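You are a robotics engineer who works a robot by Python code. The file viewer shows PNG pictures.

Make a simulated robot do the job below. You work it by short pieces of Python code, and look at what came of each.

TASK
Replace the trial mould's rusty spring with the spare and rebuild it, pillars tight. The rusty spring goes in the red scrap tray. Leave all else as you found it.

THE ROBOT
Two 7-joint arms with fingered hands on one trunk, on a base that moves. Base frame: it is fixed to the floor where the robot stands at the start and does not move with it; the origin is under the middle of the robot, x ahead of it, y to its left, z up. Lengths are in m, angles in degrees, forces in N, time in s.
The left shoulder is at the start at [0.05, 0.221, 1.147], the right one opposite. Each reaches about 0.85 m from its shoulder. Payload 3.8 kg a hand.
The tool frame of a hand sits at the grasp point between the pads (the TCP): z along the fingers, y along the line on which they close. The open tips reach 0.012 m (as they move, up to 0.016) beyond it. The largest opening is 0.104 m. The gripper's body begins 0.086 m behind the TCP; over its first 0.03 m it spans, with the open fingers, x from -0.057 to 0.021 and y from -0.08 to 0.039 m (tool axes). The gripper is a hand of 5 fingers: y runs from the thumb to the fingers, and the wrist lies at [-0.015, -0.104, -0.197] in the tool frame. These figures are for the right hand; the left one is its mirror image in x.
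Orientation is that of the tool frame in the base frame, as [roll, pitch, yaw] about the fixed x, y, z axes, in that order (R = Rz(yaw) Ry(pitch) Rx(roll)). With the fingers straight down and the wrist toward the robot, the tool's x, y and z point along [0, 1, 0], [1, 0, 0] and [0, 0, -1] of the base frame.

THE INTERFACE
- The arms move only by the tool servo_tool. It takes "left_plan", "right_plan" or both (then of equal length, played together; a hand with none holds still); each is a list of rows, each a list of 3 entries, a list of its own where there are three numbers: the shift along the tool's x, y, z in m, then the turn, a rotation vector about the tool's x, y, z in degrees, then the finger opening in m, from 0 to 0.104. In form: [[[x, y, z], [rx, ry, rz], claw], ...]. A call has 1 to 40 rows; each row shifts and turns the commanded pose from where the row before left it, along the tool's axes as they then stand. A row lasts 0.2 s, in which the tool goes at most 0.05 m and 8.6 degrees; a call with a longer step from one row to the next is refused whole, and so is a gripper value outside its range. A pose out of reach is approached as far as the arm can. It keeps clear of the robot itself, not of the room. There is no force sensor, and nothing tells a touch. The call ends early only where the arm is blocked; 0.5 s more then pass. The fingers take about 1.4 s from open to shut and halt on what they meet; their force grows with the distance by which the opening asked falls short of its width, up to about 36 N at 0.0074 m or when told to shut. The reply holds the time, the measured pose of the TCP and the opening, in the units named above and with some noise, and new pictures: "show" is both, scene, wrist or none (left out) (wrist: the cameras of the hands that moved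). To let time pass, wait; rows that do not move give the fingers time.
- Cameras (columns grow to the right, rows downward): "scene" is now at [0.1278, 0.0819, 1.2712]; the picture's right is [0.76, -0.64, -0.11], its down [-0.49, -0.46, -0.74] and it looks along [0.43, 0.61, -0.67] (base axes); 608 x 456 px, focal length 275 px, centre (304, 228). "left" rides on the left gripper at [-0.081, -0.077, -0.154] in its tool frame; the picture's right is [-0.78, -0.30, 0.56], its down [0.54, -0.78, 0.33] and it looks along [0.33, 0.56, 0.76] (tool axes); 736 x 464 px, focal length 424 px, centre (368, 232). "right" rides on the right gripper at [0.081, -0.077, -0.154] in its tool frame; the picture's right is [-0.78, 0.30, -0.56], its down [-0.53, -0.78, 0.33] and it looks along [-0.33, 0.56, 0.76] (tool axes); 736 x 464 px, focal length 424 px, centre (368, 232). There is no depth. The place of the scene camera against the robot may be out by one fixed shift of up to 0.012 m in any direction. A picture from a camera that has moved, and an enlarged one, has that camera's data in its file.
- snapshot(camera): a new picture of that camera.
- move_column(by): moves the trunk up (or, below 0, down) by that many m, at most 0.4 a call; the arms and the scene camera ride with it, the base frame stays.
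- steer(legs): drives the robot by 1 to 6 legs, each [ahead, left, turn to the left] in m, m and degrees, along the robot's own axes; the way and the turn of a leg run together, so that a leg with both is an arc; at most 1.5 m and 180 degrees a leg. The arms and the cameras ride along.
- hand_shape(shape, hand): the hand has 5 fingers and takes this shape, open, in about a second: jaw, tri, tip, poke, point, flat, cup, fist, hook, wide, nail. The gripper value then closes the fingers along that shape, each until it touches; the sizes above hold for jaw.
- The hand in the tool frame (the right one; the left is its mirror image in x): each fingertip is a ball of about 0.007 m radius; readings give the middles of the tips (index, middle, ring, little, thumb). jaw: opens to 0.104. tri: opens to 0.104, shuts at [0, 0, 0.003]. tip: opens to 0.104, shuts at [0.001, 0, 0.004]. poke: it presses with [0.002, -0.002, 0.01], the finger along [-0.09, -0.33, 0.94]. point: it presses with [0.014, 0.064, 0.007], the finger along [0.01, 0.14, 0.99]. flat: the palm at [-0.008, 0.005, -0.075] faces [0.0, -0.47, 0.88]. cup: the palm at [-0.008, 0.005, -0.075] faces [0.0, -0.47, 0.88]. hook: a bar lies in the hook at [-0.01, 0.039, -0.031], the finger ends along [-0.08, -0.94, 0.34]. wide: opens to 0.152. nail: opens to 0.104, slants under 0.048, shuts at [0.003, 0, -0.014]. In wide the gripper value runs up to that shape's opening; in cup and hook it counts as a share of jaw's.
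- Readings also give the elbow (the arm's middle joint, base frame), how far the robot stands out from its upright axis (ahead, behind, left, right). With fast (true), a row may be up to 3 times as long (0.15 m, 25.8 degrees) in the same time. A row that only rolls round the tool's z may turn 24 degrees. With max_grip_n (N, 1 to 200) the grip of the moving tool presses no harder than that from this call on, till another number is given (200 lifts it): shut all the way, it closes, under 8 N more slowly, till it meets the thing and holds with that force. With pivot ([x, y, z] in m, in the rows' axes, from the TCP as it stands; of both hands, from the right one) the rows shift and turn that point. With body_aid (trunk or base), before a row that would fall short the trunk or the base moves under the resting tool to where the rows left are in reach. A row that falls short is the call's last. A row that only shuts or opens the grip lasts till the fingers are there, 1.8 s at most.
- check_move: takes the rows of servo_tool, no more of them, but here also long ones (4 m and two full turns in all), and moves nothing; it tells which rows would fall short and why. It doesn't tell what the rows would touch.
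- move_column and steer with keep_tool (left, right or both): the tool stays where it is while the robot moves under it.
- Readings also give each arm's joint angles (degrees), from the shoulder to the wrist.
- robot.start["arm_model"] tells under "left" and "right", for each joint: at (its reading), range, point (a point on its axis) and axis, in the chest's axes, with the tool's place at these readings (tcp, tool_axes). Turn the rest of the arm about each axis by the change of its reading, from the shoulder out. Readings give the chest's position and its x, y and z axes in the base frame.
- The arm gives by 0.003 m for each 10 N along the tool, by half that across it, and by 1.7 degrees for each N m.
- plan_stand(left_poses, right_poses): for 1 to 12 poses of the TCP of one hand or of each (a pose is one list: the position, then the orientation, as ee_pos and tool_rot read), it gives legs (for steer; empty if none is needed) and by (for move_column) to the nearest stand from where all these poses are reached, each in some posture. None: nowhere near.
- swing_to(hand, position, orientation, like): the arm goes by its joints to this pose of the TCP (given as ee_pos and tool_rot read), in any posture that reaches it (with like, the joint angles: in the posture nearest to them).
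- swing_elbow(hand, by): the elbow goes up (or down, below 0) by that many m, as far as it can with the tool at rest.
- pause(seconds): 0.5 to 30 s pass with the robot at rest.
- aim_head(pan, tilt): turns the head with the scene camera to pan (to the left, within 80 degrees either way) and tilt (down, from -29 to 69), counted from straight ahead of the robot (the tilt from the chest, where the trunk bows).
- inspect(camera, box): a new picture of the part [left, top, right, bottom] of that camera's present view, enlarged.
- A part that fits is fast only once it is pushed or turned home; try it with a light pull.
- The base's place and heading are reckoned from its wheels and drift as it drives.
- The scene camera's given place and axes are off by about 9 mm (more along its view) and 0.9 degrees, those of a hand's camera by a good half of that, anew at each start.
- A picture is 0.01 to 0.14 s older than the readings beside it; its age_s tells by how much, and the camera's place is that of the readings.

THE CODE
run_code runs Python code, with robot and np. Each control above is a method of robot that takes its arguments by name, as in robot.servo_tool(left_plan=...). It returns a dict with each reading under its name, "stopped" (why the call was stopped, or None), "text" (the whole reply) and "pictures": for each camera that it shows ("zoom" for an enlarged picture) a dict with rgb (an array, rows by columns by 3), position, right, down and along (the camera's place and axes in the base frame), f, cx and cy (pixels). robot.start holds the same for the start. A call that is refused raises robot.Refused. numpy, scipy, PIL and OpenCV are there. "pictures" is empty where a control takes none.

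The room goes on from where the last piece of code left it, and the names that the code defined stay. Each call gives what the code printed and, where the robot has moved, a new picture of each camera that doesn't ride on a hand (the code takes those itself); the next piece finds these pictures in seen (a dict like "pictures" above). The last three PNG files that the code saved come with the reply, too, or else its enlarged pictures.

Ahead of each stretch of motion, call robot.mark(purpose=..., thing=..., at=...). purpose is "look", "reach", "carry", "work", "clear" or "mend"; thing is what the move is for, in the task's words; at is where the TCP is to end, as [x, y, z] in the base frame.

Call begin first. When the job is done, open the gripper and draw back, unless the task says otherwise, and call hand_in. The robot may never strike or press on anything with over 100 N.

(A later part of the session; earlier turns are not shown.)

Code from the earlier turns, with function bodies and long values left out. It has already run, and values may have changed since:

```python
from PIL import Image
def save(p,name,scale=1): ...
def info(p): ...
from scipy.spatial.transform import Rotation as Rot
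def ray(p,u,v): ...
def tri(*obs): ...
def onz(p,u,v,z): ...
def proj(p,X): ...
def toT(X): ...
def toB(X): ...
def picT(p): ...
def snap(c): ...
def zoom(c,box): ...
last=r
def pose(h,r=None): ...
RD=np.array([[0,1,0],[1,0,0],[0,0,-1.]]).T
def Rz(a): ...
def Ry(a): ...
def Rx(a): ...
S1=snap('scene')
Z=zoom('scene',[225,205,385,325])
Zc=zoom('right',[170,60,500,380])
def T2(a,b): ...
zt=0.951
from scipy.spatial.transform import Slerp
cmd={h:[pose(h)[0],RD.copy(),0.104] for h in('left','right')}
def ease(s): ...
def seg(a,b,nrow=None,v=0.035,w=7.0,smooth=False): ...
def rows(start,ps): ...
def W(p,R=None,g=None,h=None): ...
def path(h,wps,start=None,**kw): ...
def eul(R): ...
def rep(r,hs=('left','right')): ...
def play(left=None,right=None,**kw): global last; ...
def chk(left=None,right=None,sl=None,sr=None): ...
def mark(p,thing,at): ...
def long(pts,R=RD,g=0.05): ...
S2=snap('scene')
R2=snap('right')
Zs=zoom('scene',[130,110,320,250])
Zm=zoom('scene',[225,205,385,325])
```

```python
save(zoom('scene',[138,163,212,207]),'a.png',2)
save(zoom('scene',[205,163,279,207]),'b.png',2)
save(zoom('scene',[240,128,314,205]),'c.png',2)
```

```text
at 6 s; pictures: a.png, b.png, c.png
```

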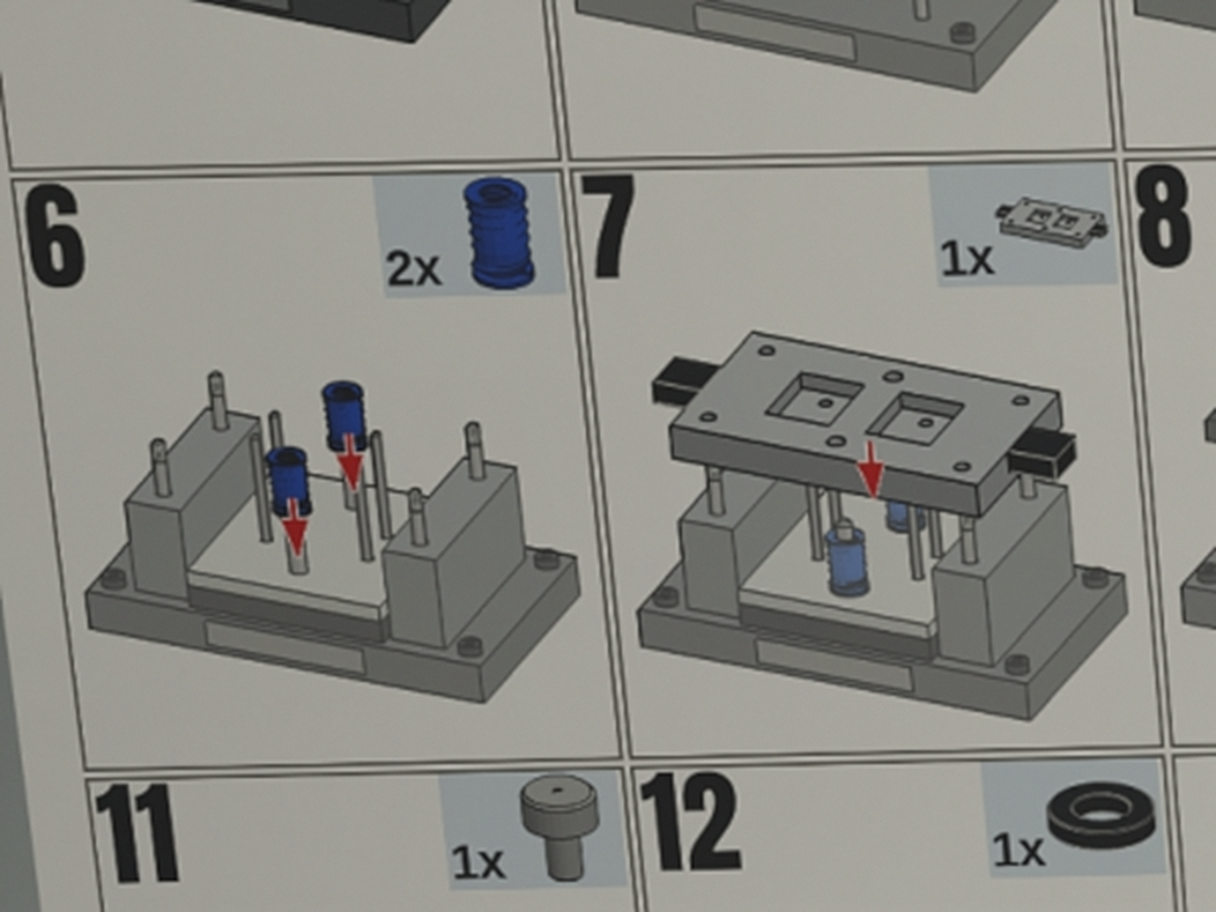

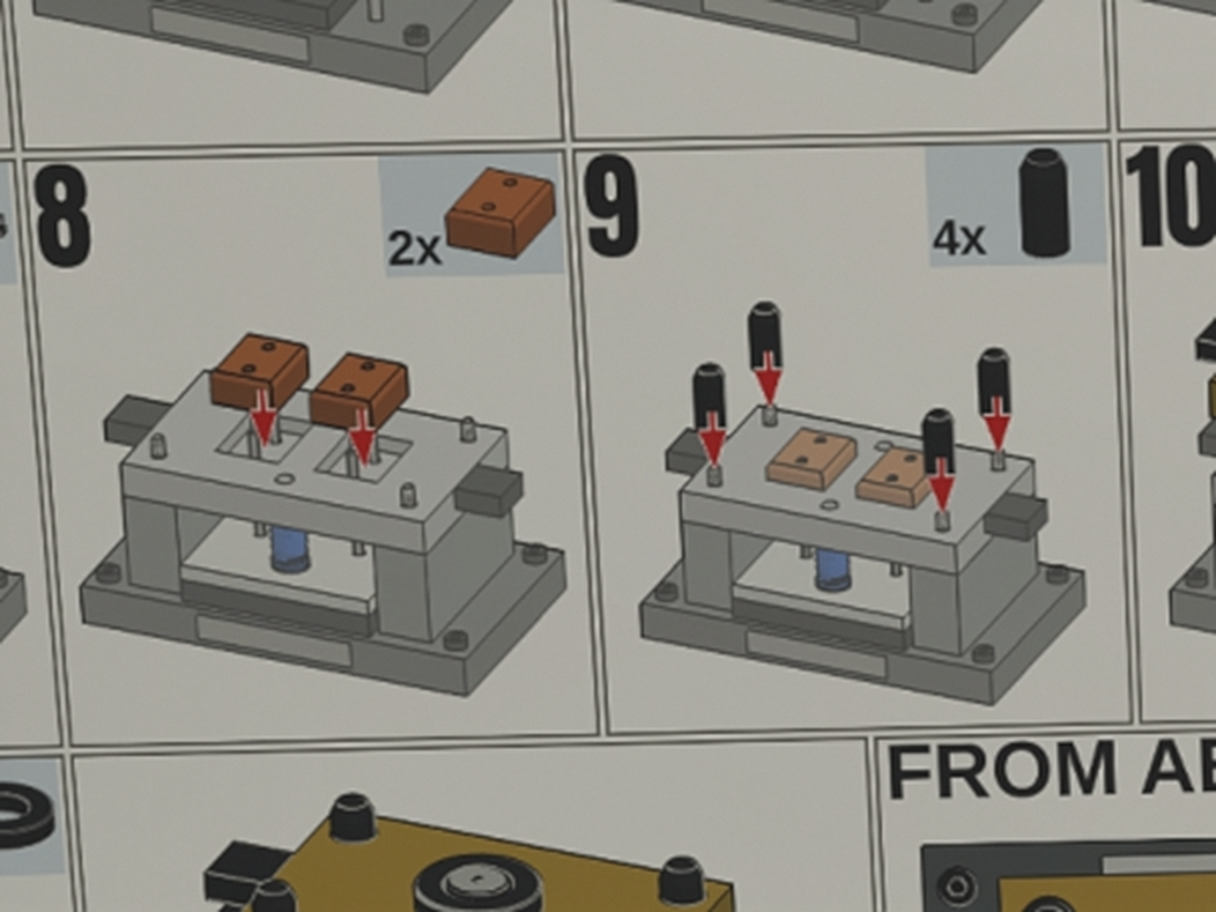

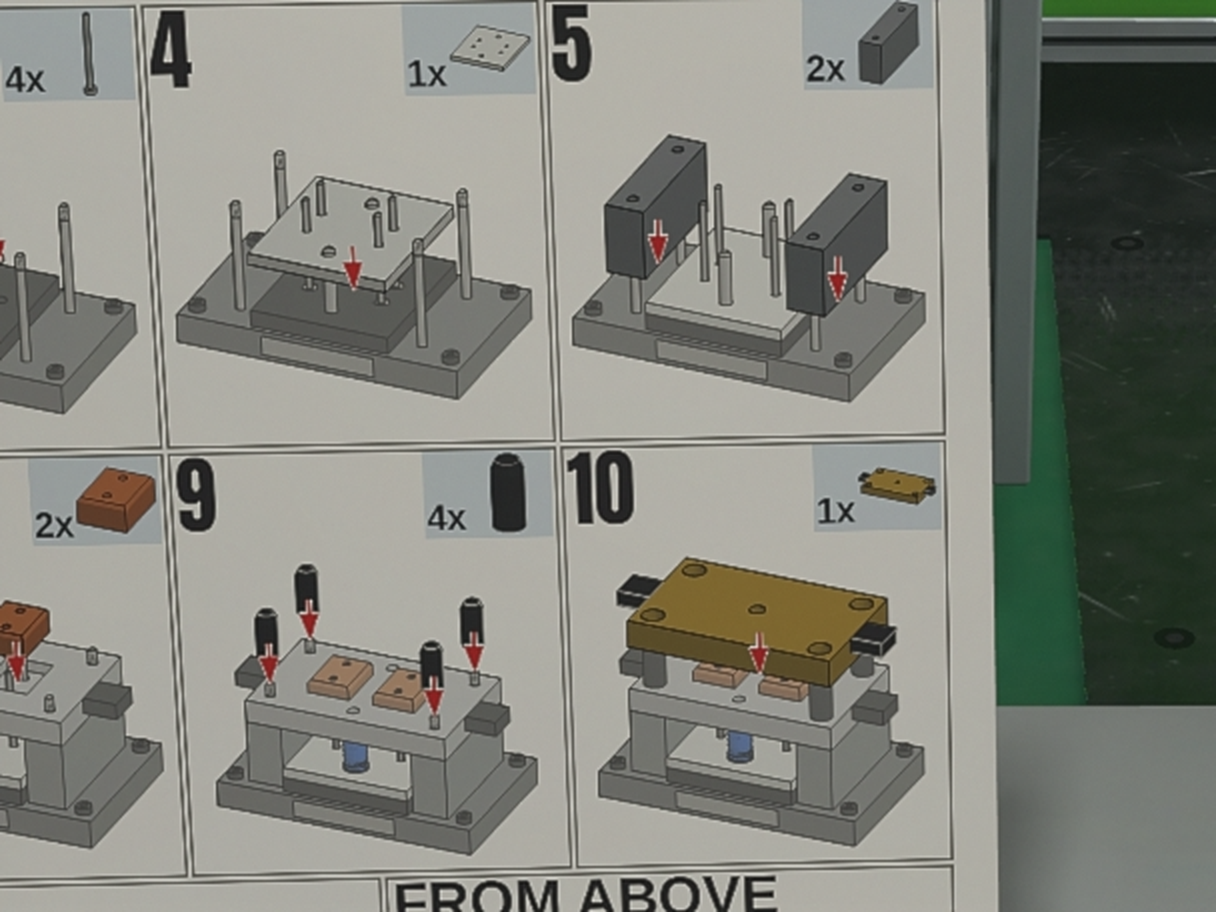

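```python
R2a=zoom('right',[0,100,320,440]);save(R2a,'c.png',2)
mark('reach','top plate of the trial mould',(0.495,0.15,1.02))
r=play(left=path('left',[((0.495,0.15,1.02),RD,0.07)],smooth=True,v=0.045))
S3=snap('scene');L2=snap('left');save(L2,'a.png',1.5)
L2a=zoom('left',[416,100,736,440]);save(L2a,'b.png',2)
print(r['text'])
```

```text
t 9.2 stopped None
left [0.4937 0.151  1.023 ] [0.1 0.  0.1] gap 0.0689 err(mm) [-1.3  1.   3. ] J [65.5, 43.6, -40.4, 123.1, 47.8, -103.9, 52.5]
time_s: 9.2
left_ee_pos: [0.3773, 0.5863, 1.023]
left_tool_rot: [-180.0, -0.1, 114.6]
left_finger_gap: 0.0689
left_shape: jaw
left_fingertips: [[-0.0064, 0.0416, 0.0039], [0.0108, 0.0426, 0.0032], [0.027, 0.043, -0.0003], [0.0439, 0.0434, -0.013], [0.0003, -0.0435, 0.0024]]
left_joint angles: [65.5, 43.6, -40.4, 123.1, 47.8, -103.9, 52.5]
left_elbow: [0.0503, 0.7227, 1.045]
right_ee_pos: [0.4947, 0.3349, 1.0198]
right_tool_rot: [-179.9, 0.0, 114.5]
right_finger_gap: 0.0704
right_shape: jaw
right_fingertips: [[0.0059, 0.0415, 0.0037], [-0.0113, 0.042, 0.004], [-0.0276, 0.0433, 0.0002], [-0.0429, 0.0443, -0.0135], [-0.0001, -0.0426, 0.0034]]
right_joint angles: [100.6, 52.4, -80.1, 121.7, -116.9, 85.8, -111.5]
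right_elbow: [0.3993, -0.0469, 1.1604]
left joints allow a turn about the tool's z of: [210.0, -140.0]
trunk travel left (down, up): [-0.225, 0.231]
robot x, y, heading: [-0.0093, 0.2442, 24.5]
stands out: [0.565, 0.358, 0.485, 0.5]
chest position: [0.0024, 0.249, 1.1513]
chest axes: [[0.9002, 0.412, -0.1412], [-0.4162, 0.9093, 0.0], [0.1283, 0.0588, 0.99]]
head pan, tilt: [-0.1, 32.1]
at 9 s; pictures: scene, c.png, a.png, b.png
```

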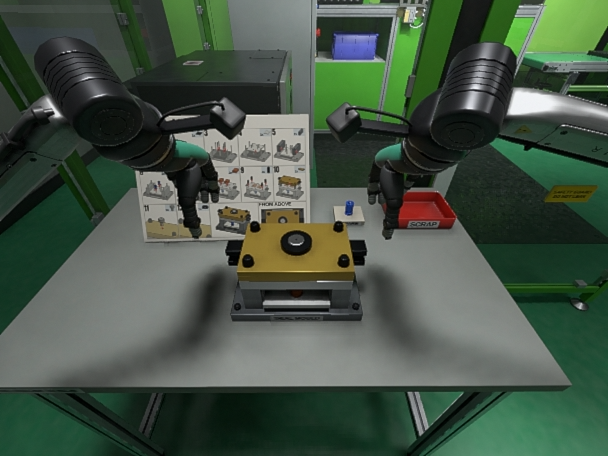

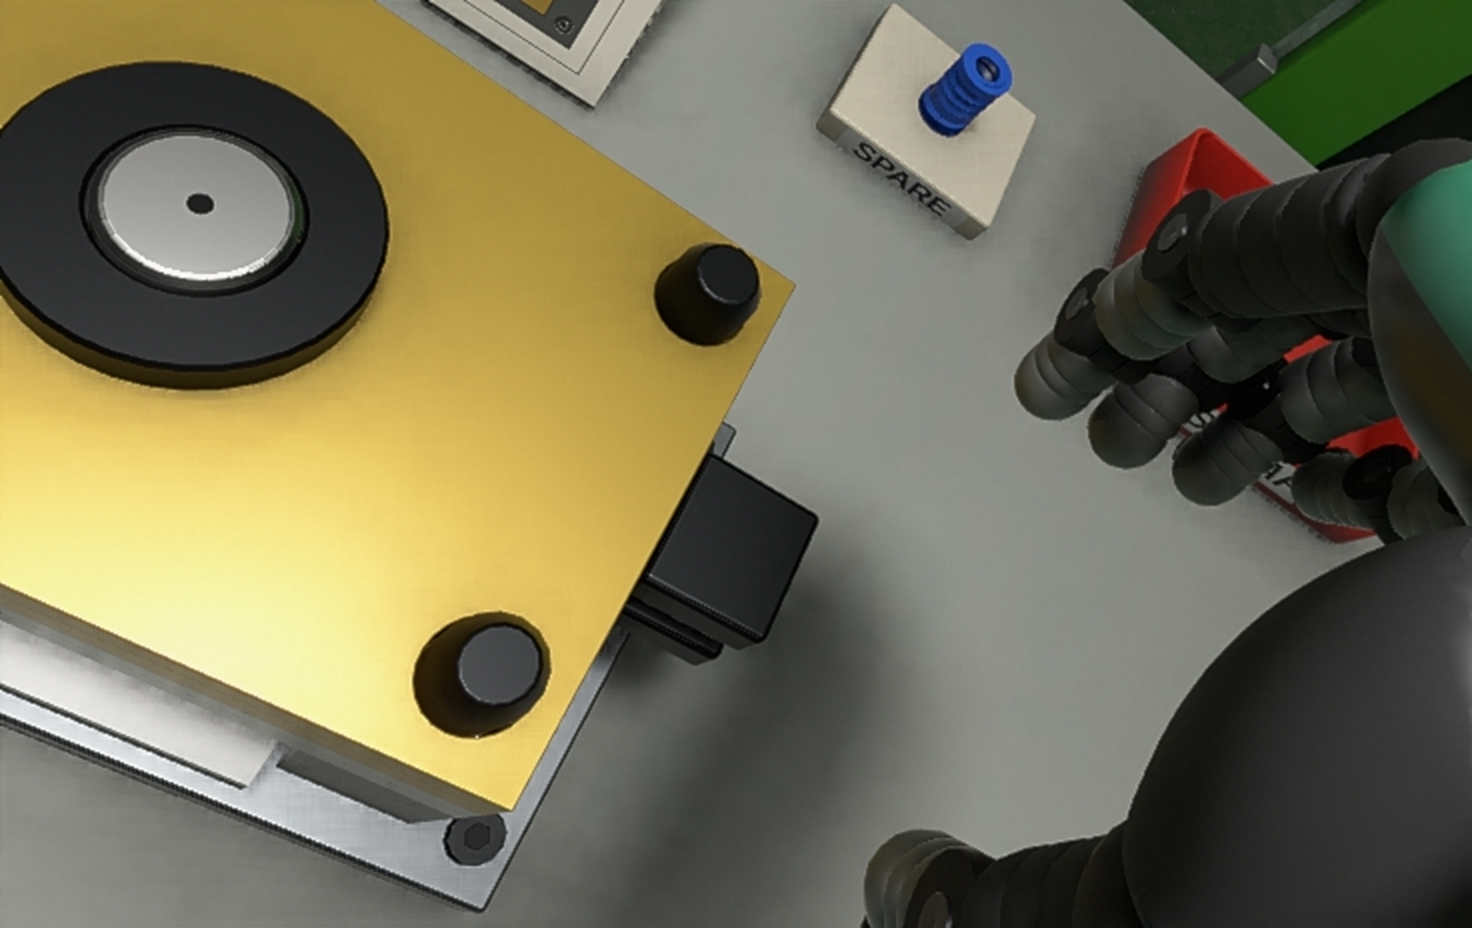

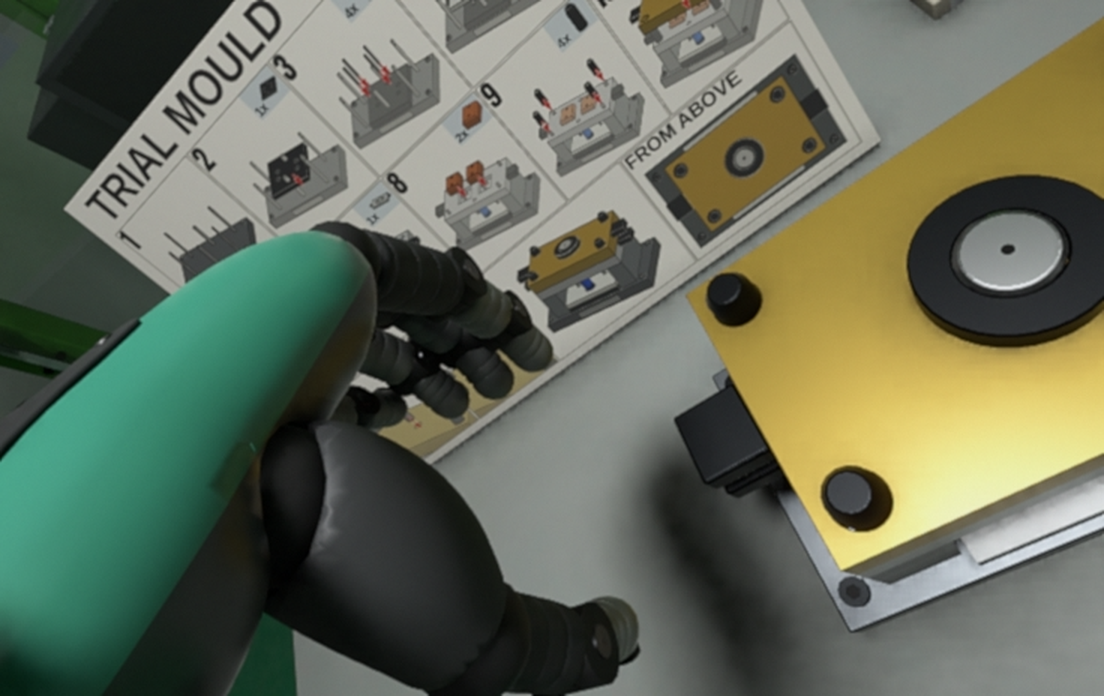

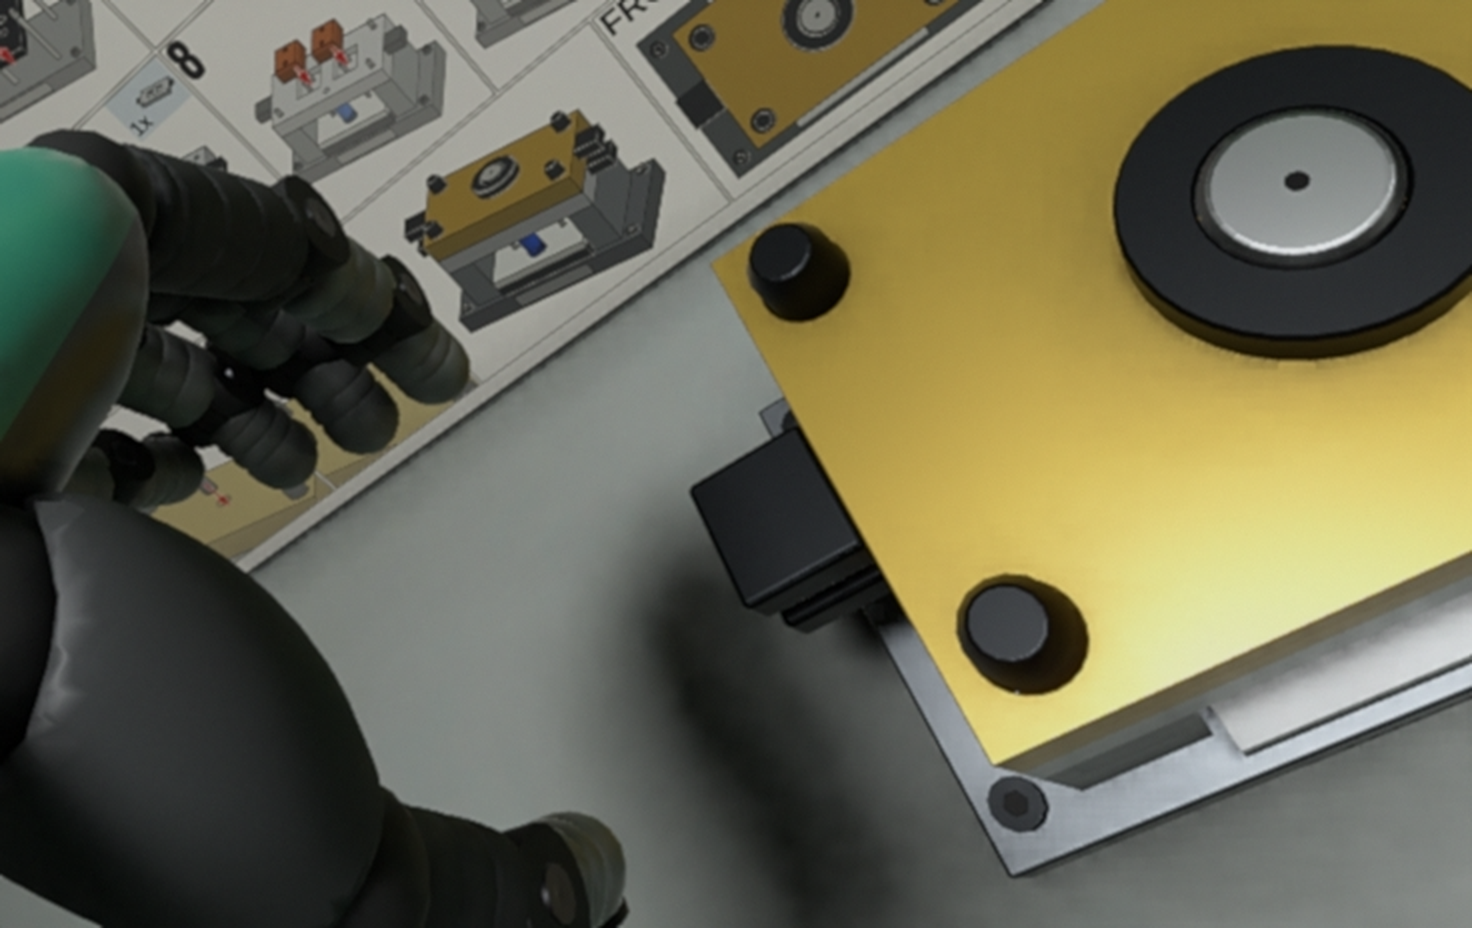

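```python
from scipy.optimize import least_squares
for i in range(4):
    r=robot.snapshot(camera='left'); print({k:r.get(k) for k in('left_ee_pos','left_tool_rot','right_ee_pos','time_s')}, r['pictures']['left']['position'])
def camR(p):
    M=np.array([p['right'],p['down'],p['along']]).T
    U,_,Vt=np.linalg.svd(M);return U@Vt
CAL={c:np.zeros(7) for c in('scene','left','right')}
def cproj(p,cal,X):
    R=camR(p);R2_=R@Rot.from_rotvec(cal[3:6]).as_matrix();o=np.array(p['position'])+R@cal[:3]
    v=(np.array(X)-o)@R2_;xy=v[...,:2]/v[...,2:3]
    xy=xy*(1+cal[6]*np.sum(xy**2,-1,keepdims=True))
    return xy*p['f']+np.array([p['cx'],p['cy']])
# mould params
names=['x','y','z','yaw','gx','gy','px','py','ph','sh','bx','by','bz','tx','ty','tz','sx','sy','sz','tabz']
m0=dict(x=.5,y=.015,z=.951,yaw=0,gx=.06,gy=.093,px=.045,py=.077,ph=.015,sh=.012,bx=.07,by=.115,bz=-.098,tx=.014,ty=.12,tz=-.002,sx=.058,sy=.103,sz=-.094,tabz=-.115)
def mpt(m,k):
    sx=-1 if 'F' in k[1:] else 1; sy=1 if 'L' in k[1:] else -1
    c=k[0]
    v={'g':(sx*m['gx'],sy*m['gy'],0),'p':(sx*m['px'],sy*m['py'],m['ph']),'c':(0,0,m['sh']),'b':(sx*m['bx'],sy*m['by'],m['bz']),
       't':(sx*m['tx'],sy*m['ty'],m['tz']),'s':(sx*m['sx'],sy*m['sy'],m['sz']),'u':(sx*m['bx'],sy*m['by'],m['tabz'])}[c]
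    return np.array([m['x'],m['y'],m['z']])+Rz(m['yaw'])@np.array(v)
OBS=[]
def add(c,p,sc,d):
    for k,(u,v) in d.items(): OBS.append((c,p,k,np.array([u/sc,v/sc])))
add('scene',Zm,2,dict(gFL=(89,503),gFR=(987,503),gBL=(174,138),gBR=(920,138),pFL=(171,392),pFR=(908,391),pBL=(225,134),pBR=(864,133),c=(541,259),bFL=(40,828),bFR=(1048,826),uFL=(53,884),uFR=(1038,880),sFL=(92,764),sFR=(996,762),tFR=(1082,347),tBR=(1061,262),tBL=(22,263),tFL=(1,348)))
add('right',Zc,2,dict(gFL=(545,395),gBL=(727,81),pFL=(659,351),pBL=(781,123),pFR=(1129,688),bFL=(305,517),uFL=(287,541),bFR=(942,885),sFL=(369,493),sFR=(936,835),tFL=(526,190),tBL=(573,115),tFR=(1208,682)))
add('right',R2a,2,dict(gFR=(512,810),gBR=(796,286),pFR=(499,664),pBR=(728,274),c=(200,204),bFR=(484,910),bBR=(736,429),sFR=(477,837),tFR=(765,641),tBR=(819,518)))
add('left',L2a,2,dict(gFL=(995,765),gBL=(711,264),pFL=(1007,622),pBL=(781,253),c=(1297,181),bFL=(1012,876),bBL=(759,412),sFL=(1016,803),tFL=(747,608),tBL=(690,489)))
FT=[]
def addft(h,p,sc,r,d):
    P,R=pose(h,r)
    for i,(u,v) in d.items(): FT.append((h,p,P+R@np.array(r[h+'_fingertips'][i]),np.array([u/sc,v/sc])))
addft('right',R2a,2,last,{0:(1053,381),1:(1127,428),2:(1211,466)})
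addft('left',L2a,2,last,{0:(432,366),1:(360,415),2:(277,451)})
for h,p,X,uv in FT: print(h,cproj(p,np.zeros(7),X)*2,uv*2)
def BA(useft=1.0,usek=1):
    def un(x): return dict(zip(names,x[:len(names)])),{c:x[len(names)+7*i:len(names)+7*i+7] for i,c in enumerate(('scene','left','right'))}
    def res(x):
        m,cal=un(x);e=[]
        for c,p,k,uv in OBS: e+=list((cproj(p,cal[c],mpt(m,k))-uv)/p['f']/0.0012)
        for c,p,X,uv in FT: e+=list(useft*(cproj(p,cal[c],X)-uv)/p['f']/0.005)
        for c in cal:
            s=1 if c=='scene' else .55
            e+=list(cal[c][:3]/(0.007*s))+list(cal[c][3:6]/np.radians(0.6*s))+[cal[c][6]/(0.03 if usek else 1e-5)]
        return np.array(e)
    s=least_squares(res,np.r_[[m0[k] for k in names],np.zeros(21)],x_scale='jac',loss='soft_l1')
    m,cal=un(s.x);print('cost',s.cost);print({k:round(float(v),4) for k,v in m.items()})
    for c in cal:print(c,cal[c][:3]*1000,np.degrees(cal[c][3:6]),cal[c][6])
    C=np.linalg.inv(s.jac.T@s.jac);print('sd',np.sqrt(np.diag(C))[:4])
    return m,cal,s
m,cal,s=BA(1,0);m,cal,s=BA(0,1);m,cal,s=BA(1,1)
print(np.round(s.fun[:2*len(OBS)+2*len(FT)].reshape(-1,2).T,1))
```

```text
{'left_ee_pos': None, 'left_tool_rot': None, 'right_ee_pos': None, 'time_s': None} [0.3404 0.48   1.1795]
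{'left_ee_pos': None, 'left_tool_rot': None, 'right_ee_pos': None, 'time_s': None} [0.3404 0.48   1.1795]
{'left_ee_pos': None, 'left_tool_rot': None, 'right_ee_pos': None, 'time_s': None} [0.3404 0.48   1.1795]
{'left_ee_pos': None, 'left_tool_rot': None, 'right_ee_pos': None, 'time_s': None} [0.3404 0.48   1.1795]
right [1036.4089  368.3842] [1053.  381.]
right [1105.9883  415.4974] [1127.  428.]
right [1183.4701  448.4397] [1211.  466.]
left [442.7682 364.9805] [432. 366.]
left [369.1863 408.1123] [360. 415.]
left [294.1164 444.9394] [277. 451.]
cost 34.05889050052582
{'x': 0.5157, 'y': 0.0081, 'z': 0.9309, 'yaw': 0.209, 'gx': 0.0633, 'gy': 0.0984, 'px': 0.0454, 'py': 0.0815, 'ph': 0.0159, 'sh': 0.0146, 'bx': 0.0747, 'by': 0.125, 'bz': -0.1078, 'tx': 0.0151, 'ty': 0.1281, 'tz': -0.0003, 'sx': 0.0604, 'sy': 0.1139, 'sz': -0.1027, 'tabz': -0.1321}
scene [  3.1781  10.2423 -22.2705] [ 0.1647  0.2303 -0.0832] 3.190981146780272e-09
left [ 1.892  -1.9898  7.5622] [-0.3631 -0.1648  0.04  ] 5.071293855776552e-09
right [-3.756  -2.2175 12.755 ] [-0.1898  0.2753 -0.4236] 1.3535139059758399e-08
sd [0.0008 0.0006 0.0012 0.0878]
cost 29.094334012424248
{'x': 0.5111, 'y': 0.0085, 'z': 0.9384, 'yaw': 0.2038, 'gx': 0.0633, 'gy': 0.0985, 'px': 0.0454, 'py': 0.0816, 'ph': 0.0159, 'sh': 0.0147, 'bx': 0.0746, 'by': 0.1251, 'bz': -0.108, 'tx': 0.0151, 'ty': 0.1282, 'tz': -0.0004, 'sx': 0.0603, 'sy': 0.114, 'sz': -0.103, 'tabz': -0.1324}
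scene [  2.8278   6.8694 -31.6738] [ 0.0874  0.2222 -0.0815] 0.015530200827109441
left [-1.4128 -0.7053 -1.1163] [-0.3713 -0.1493  0.046 ] 0.004200862933256751
right [-0.8701 -1.3838  3.4097] [-0.2106  0.2066 -0.4093] 0.012256487163795881
sd [0.0031 0.0028 0.0033 0.0936]
cost 32.77716195216421
{'x': 0.5159, 'y': 0.0081, 'z': 0.9304, 'yaw': 0.2202, 'gx': 0.0633, 'gy': 0.0985, 'px': 0.0454, 'py': 0.0816, 'ph': 0.0159, 'sh': 0.0147, 'bx': 0.0746, 'by': 0.1251, 'bz': -0.1081, 'tx': 0.0151, 'ty': 0.1282, 'tz': -0.0004, 'sx': 0.0603, 'sy': 0.1141, 'sz': -0.103, 'tabz': -0.1324}
scene [  3.2942   9.7322 -22.8519] [ 0.0762  0.2145 -0.0927] 0.01596713505926557
left [ 1.8643 -2.0162  7.3927] [-0.3762 -0.146   0.0298] 0.0052466414189428065
right [-3.486  -2.3888 12.311 ] [-0.224   0.1932 -0.4304] 0.012837364564776695
sd [0.0008 0.0006 0.0012 0.0858]
[[-0.2  0.2  0.7 -1.1 -0.7  0.  -0.5  0.7  0.6 -0.4  0.   0.8 -1.3 -0.3  0.6  0.2 -0.3  1.7 -0.4 -1.4  0.1  0.9  0.5  0.5  0.3 -0.4  0.7  0.2  2.1 -1.9  0.1
  -0.4  0.1 -0.7  0.9  0.1  0.9 -1.9 -0.2 -0.1 -1.4 -0.3 -0.2  0.2  1.1 -0.3 -0.1 -0.3 -0.   0.3 -0.6 -0.1  0.3  0.  -0.4  0.4 -0.2  0.7]
 [ 0.1 -0.5 -0.1 -0.2  0.5  0.5 -0.1  0.2 -0.5  0.1 -0.2 -0.7 -0.3  1.   0.8  0.2 -0.3 -0.4  0.3  0.3 -1.2  2.7  0.2 -1.9 -0.3  0.4  0.7  0.1 -0.8 -1.4 -0.4
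   2.1 -0.1 -0.4 -0.1  1.1  0.6  0.9  1.  -0.6 -0.8 -0.2 -0.2  0.4  0.3 -0.2 -0.1 -0.   0.4  0.1 -1.2  0.3 -0.4  0.1 -0.4  0.5 -0.3  0. ]]
at 9 s; pictures: none, as the robot has not moved
```

```python
from PIL import ImageDraw
CAL=cal;M=m
def tips(h,r=None):
    r=r or last;P,R=pose(h,r);return np.array([P+R@np.array(x) for x in r[h+'_fingertips']])
def draw(p,c,name,sc=2,pts=(),balls=(),lines=(),gam=1.0,ret=False):
    a=np.asarray(p['rgb']).astype(float)/255
    im=Image.fromarray((255*a**gam).astype('uint8'));im=im.resize((int(im.width*sc),int(im.height*sc)),Image.LANCZOS);d=ImageDraw.Draw(im)
    for X in pts:
        u,v=cproj(p,CAL[c],X)*sc;d.line([u-5,v,u+5,v],fill=(255,0,0));d.line([u,v-5,u,v+5],fill=(255,0,0))
    for X in balls:
        u,v=cproj(p,CAL[c],X)*sc;dist=(np.array(X)-p['position'])@p['along']-CAL[c][2];rr=0.007*p['f']*sc/dist
        d.ellipse([u-rr,v-rr,u+rr,v+rr],outline=(0,255,255));d.point([u,v],fill=(255,255,0))
    for Ls in lines:
        uv=cproj(p,CAL[c],np.array(Ls))*sc;d.line([tuple(x) for x in uv],fill=(0,255,0))
    if ret:return im
    im.save(name)
def around(c,X,half,p=None):
    p=p or snap(c);u,v=cproj(p,CAL[c],X);H,Wd=p['rgb'].shape[:2];hw=half*Wd/H
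    u=min(max(u,hw),Wd-hw);v=min(max(v,half),H-half)
    return zoom(c,[round(u-hw),round(v-half),round(u+hw),round(v+half)])
def side(ims,name):
    Wd=sum(i.width for i in ims);H=max(i.height for i in ims);o=Image.new('RGB',(Wd,H));x=0
    for i in ims:o.paste(i,(x,0));x+=i.width
    o.save(name)
SR=around('scene',tips('right')[[0,4]].mean(0),38);SL=around('scene',tips('left')[[0,4]].mean(0),38)
side([draw(SL,'scene',0,1.5,balls=tips('left'),gam=.55,ret=1),draw(SR,'scene',0,1.5,balls=tips('right'),gam=.55,ret=1)],'a.png')
RF=zoom('right',[240,190,620,464]);draw(RF,'right','b.png',2,balls=tips('right'),gam=.6)
LF=zoom('left',[116,190,496,464]);draw(LF,'left','c.png',2,balls=tips('left'),gam=.6)
```

```text
at 9 s; pictures: a.png, b.png, c.png
```

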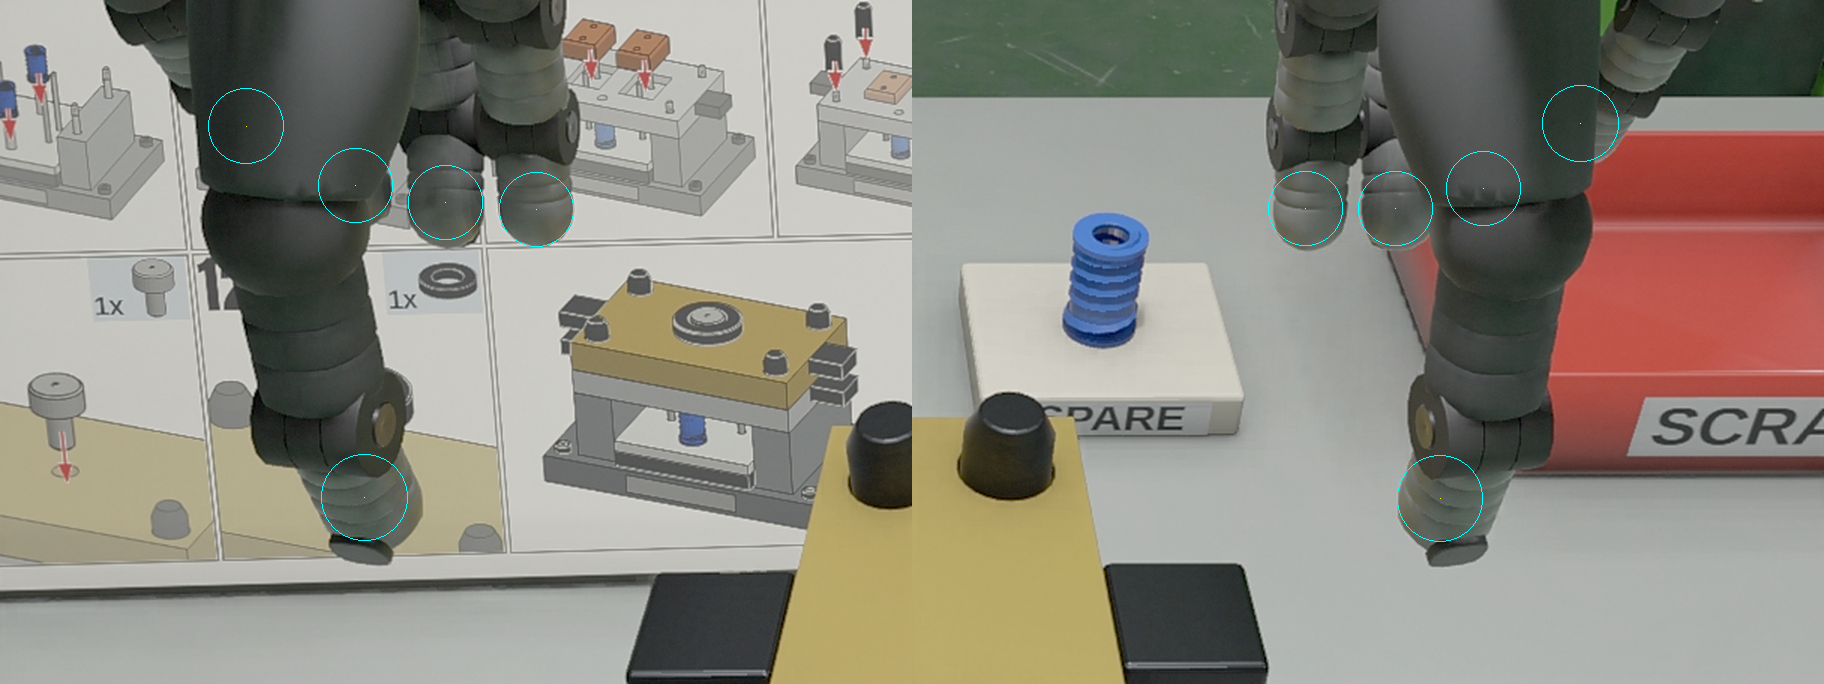

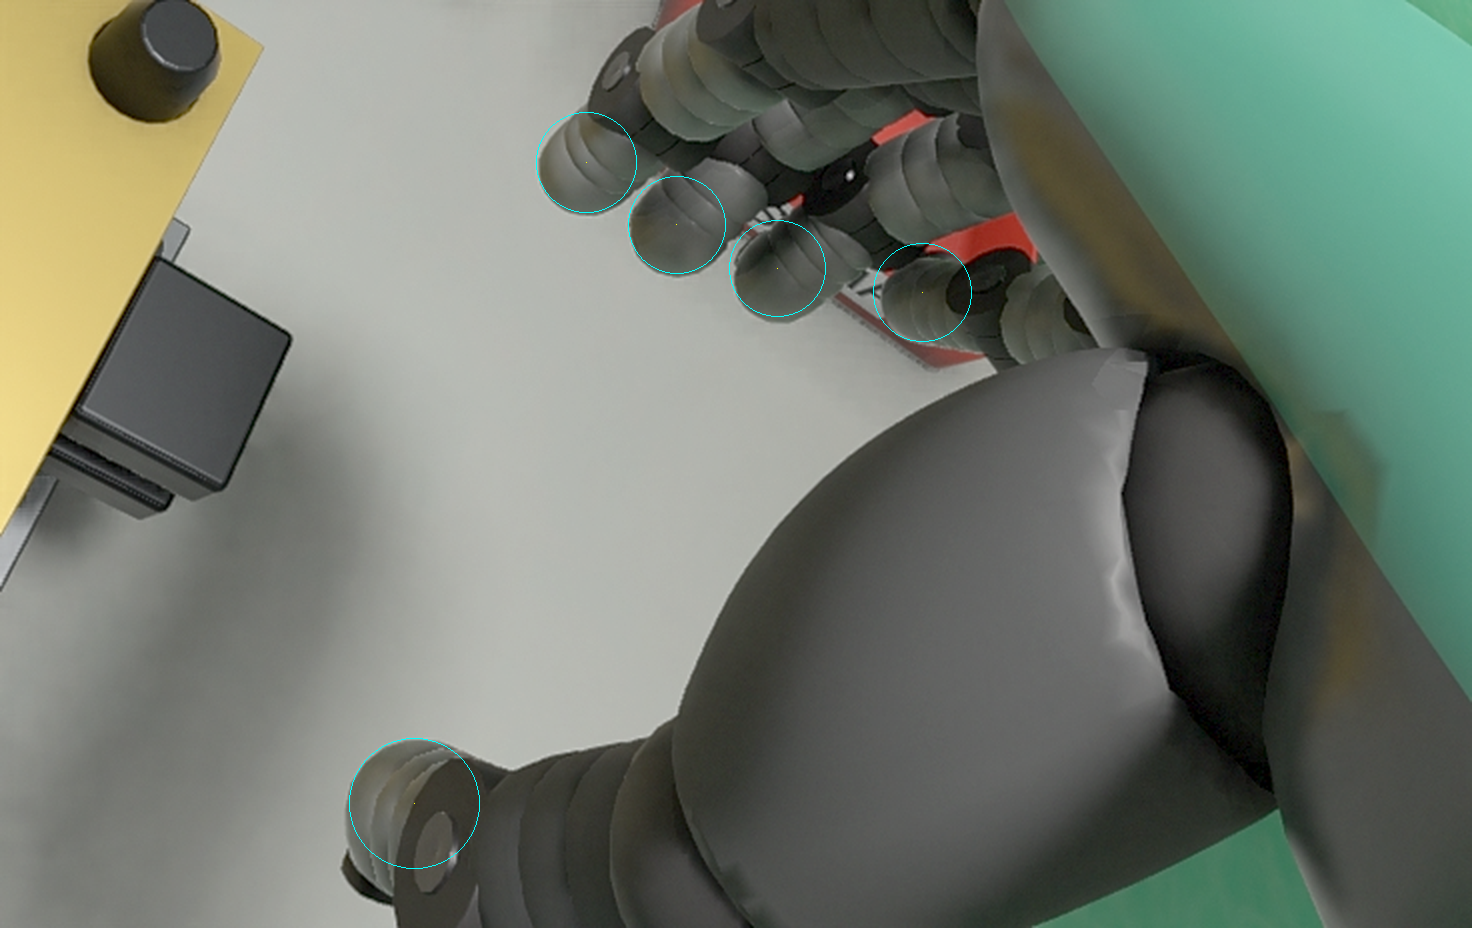

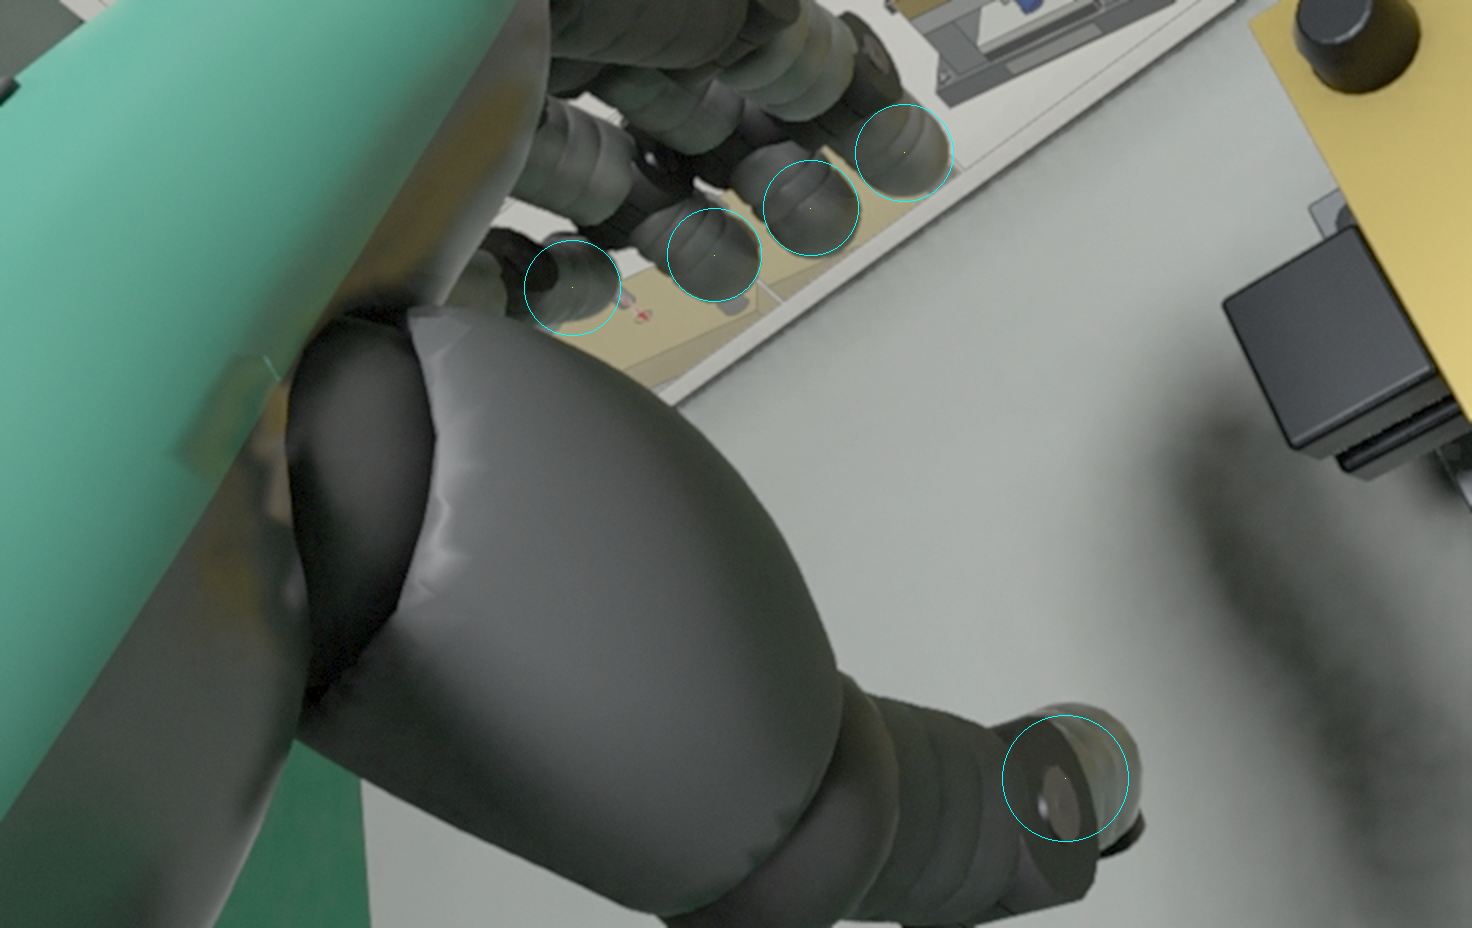

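```python
def cray(p,c,u,v):
    cal=CAL[c];R=camR(p);R2_=R@Rot.from_rotvec(cal[3:6]).as_matrix();o=np.array(p['position'])+R@cal[:3]
    xd=np.array([(u-p['cx'])/p['f'],(v-p['cy'])/p['f']]);x=xd.copy()
    for _ in range(5):x=xd/(1+cal[6]*x@x)
    d=R2_@np.r_[x,1];return o,d/np.linalg.norm(d)
def onp(p,c,u,v,val,ax=2):
    o,d=cray(p,c,u,v);return o+d*(val-o[ax])/d[ax]
def ctri(*obs):
    A=np.zeros((3,3));b=np.zeros(3);rs=[]
    for p,c,u,v in obs:
        o,d=cray(p,c,u,v);Mx=np.eye(3)-np.outer(d,d);A+=Mx;b+=Mx@o;rs.append((o,Mx))
    x=np.linalg.solve(A,b)
    return x,[round(float(np.linalg.norm(Mx@(x-o))),4) for o,Mx in rs]
xf=M['x']-M['gx']
for v in(503,539,578,606,639,784):print('front',v,onp(Zm,'scene',480,v/2,xf,0)) 
for u,v in((1075,347),(1075,386),(1062,424),(1062,459)):print('tab',onp(Zm,'scene',u/2,v/2,M['x']-M['tx'],0))
ZT=M['z']+M['tabz'];print('table z',ZT)
for nm,(u,v) in dict(FR=(571,385),Fmid=(300,387),FL=(0,388),Ledge=(0,335),BL=(131,188),BR=(443,187),sheetL=(145,242),sheetR=(310,235),trayFL=(391,229),trayFR=(453,229)).items():print(nm,onp(S2,'scene',u,v,ZT))
print('spare top',ctri((SR,'scene',(1111-912)/1.5,234/1.5),(R2a,'right',987/2,69/2)))
print('spare bot',ctri((SR,'scene',(1099-912)/1.5,327/1.5),(R2a,'right',944/2,113/2)))
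print('block',ctri((SR,'scene',(1242-912)/1.5,398/1.5),(R2a,'right',988/2,226/2)))
```

```text
front 503 [ 0.4526 -0.0845  0.9304]
front 539 [ 0.4526 -0.0859  0.9183]
front 578 [ 0.4526 -0.0874  0.9047]
front 606 [ 0.4526 -0.0885  0.8947]
front 639 [ 0.4526 -0.0899  0.8824]
front 784 [ 0.4526 -0.0966  0.8238]
tab [ 0.5008 -0.1181  0.9306]
tab [ 0.5008 -0.1201  0.9174]
tab [ 0.5008 -0.1189  0.9041]
tab [ 0.5008 -0.1208  0.8914]
table z 0.7979998806649748
FR [ 0.33  -0.436  0.798]
Fmid [0.3238 0.0005 0.798 ]
FL [0.3267 0.4752 0.798 ]
Ledge [0.4158 0.5499 0.798 ]
BL [0.9211 0.5557 0.798 ]
BR [ 0.9326 -0.4662  0.798 ]
sheetL [0.6645 0.3986 0.798 ]
sheetR [ 0.6924 -0.0224  0.798 ]
trayFL [ 0.7176 -0.2426  0.798 ]
trayFR [ 0.7181 -0.4102  0.798 ]
spare top (array([ 0.768 , -0.1319,  0.8497]), [0.0003, 0.0003])
spare bot (array([ 0.7716, -0.1334,  0.8116]), [0.0003, 0.0003])
block (array([ 0.7355, -0.172 ,  0.8119]), [0.0, 0.0])
at 9 s; pictures: none, as the robot has not moved
```

```python
def sync(*hs):
    for h in hs or ('left','right'):
        p,R=pose(h);cmd[h][0]=p;cmd[h][1]=R
from scipy.interpolate import CubicSpline,PchipInterpolator
def flow(h,wps,v=0.035,w=7.0,N=None,start=None):
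    # smooth path through waypoints (pos,R,gap), eased at both ends
    cur=start or cmd[h];K=[cur]
    for p,R,g in wps:
        K.append([np.array(p,float),K[-1][1] if R is None else R,K[-1][2] if g is None else g])
    d=[max(np.linalg.norm(b[0]-a[0])/v,np.degrees(Rot.from_matrix(a[1].T@b[1]).magnitude())/w,0.3) for a,b in zip(K,K[1:])]
    s=np.r_[0,np.cumsum(d)]
    P=PchipInterpolator(s,np.array([k[0] for k in K]));SL_=Slerp(s,Rot.from_matrix(np.array([k[1] for k in K])))
    n0=N or int(np.ceil(s[-1]))+2
    while True:
        wts=np.ones(n0)
        if n0>=4: wts[0]=.45;wts[-1]=.3;wts[-2]=.7
        u=np.minimum(np.cumsum(wts)/wts.sum()*s[-1],s[-1])
        ps=[[P(x),SL_(x).as_matrix(),float(np.interp(x,s,[k[2] for k in K]))] for x in u]
        rw=rows(cur,ps)
        if N or (max(np.linalg.norm(r_[0]) for r_ in rw)<0.0495 and max(np.linalg.norm(r_[1]) for r_ in rw)<8.5):return ps
        n0+=1
C0=np.array([M['x'],M['y'],0]);RM=Rz(M['yaw']);RG=RM@RD
def mp(x,y,z): return C0+RM@np.array([x,y,z])
sync()
DG=0.116
mark('reach','top plate of the trial mould',mp(0,-DG,0.926))
pl=flow('left',[(mp(0,DG+.002,0.965),RG,0.06),(mp(0,DG,0.926),RG,0.055)],N=8)
pr=flow('right',[(mp(0,-DG-.002,0.965),RG,0.06),(mp(0,-DG,0.926),RG,0.055)],N=8)
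r=play(left=pl,right=pr)
def look3(names=('a.png','b.png','c.png'),half=60):
    global SZ,RZ,LZ
    RZ=zoom('right',[180,170,560,464]);LZ=zoom('left',[176,170,556,464])
    side([draw(LZ,'left',0,1.25,gam=.7,ret=1),draw(RZ,'right',0,1.25,gam=.7,ret=1)],names[0])
look3()
SZ=zoom('scene',[195,190,400,330]);draw(SZ,'scene','b.png',2,gam=.7)
```

```text
t 11.9 stopped None
left [0.5165 0.125  0.9244] [0.1 0.  0.1] gap 0.055 err(mm) [ 1.   0.8 -1.6] J [57.5, 41.5, -49.9, 118.2, 35.6, -91.8, 54.9]
right [ 0.5147 -0.1049  0.928 ] [ 0.  0. -0.] gap 0.0555 err(mm) [-1.7  3.   2. ] J [91.8, 47.9, -87.1, 117.7, -129.7, 78.3, -106.7]
at 12 s; pictures: scene, a.png, b.png
```

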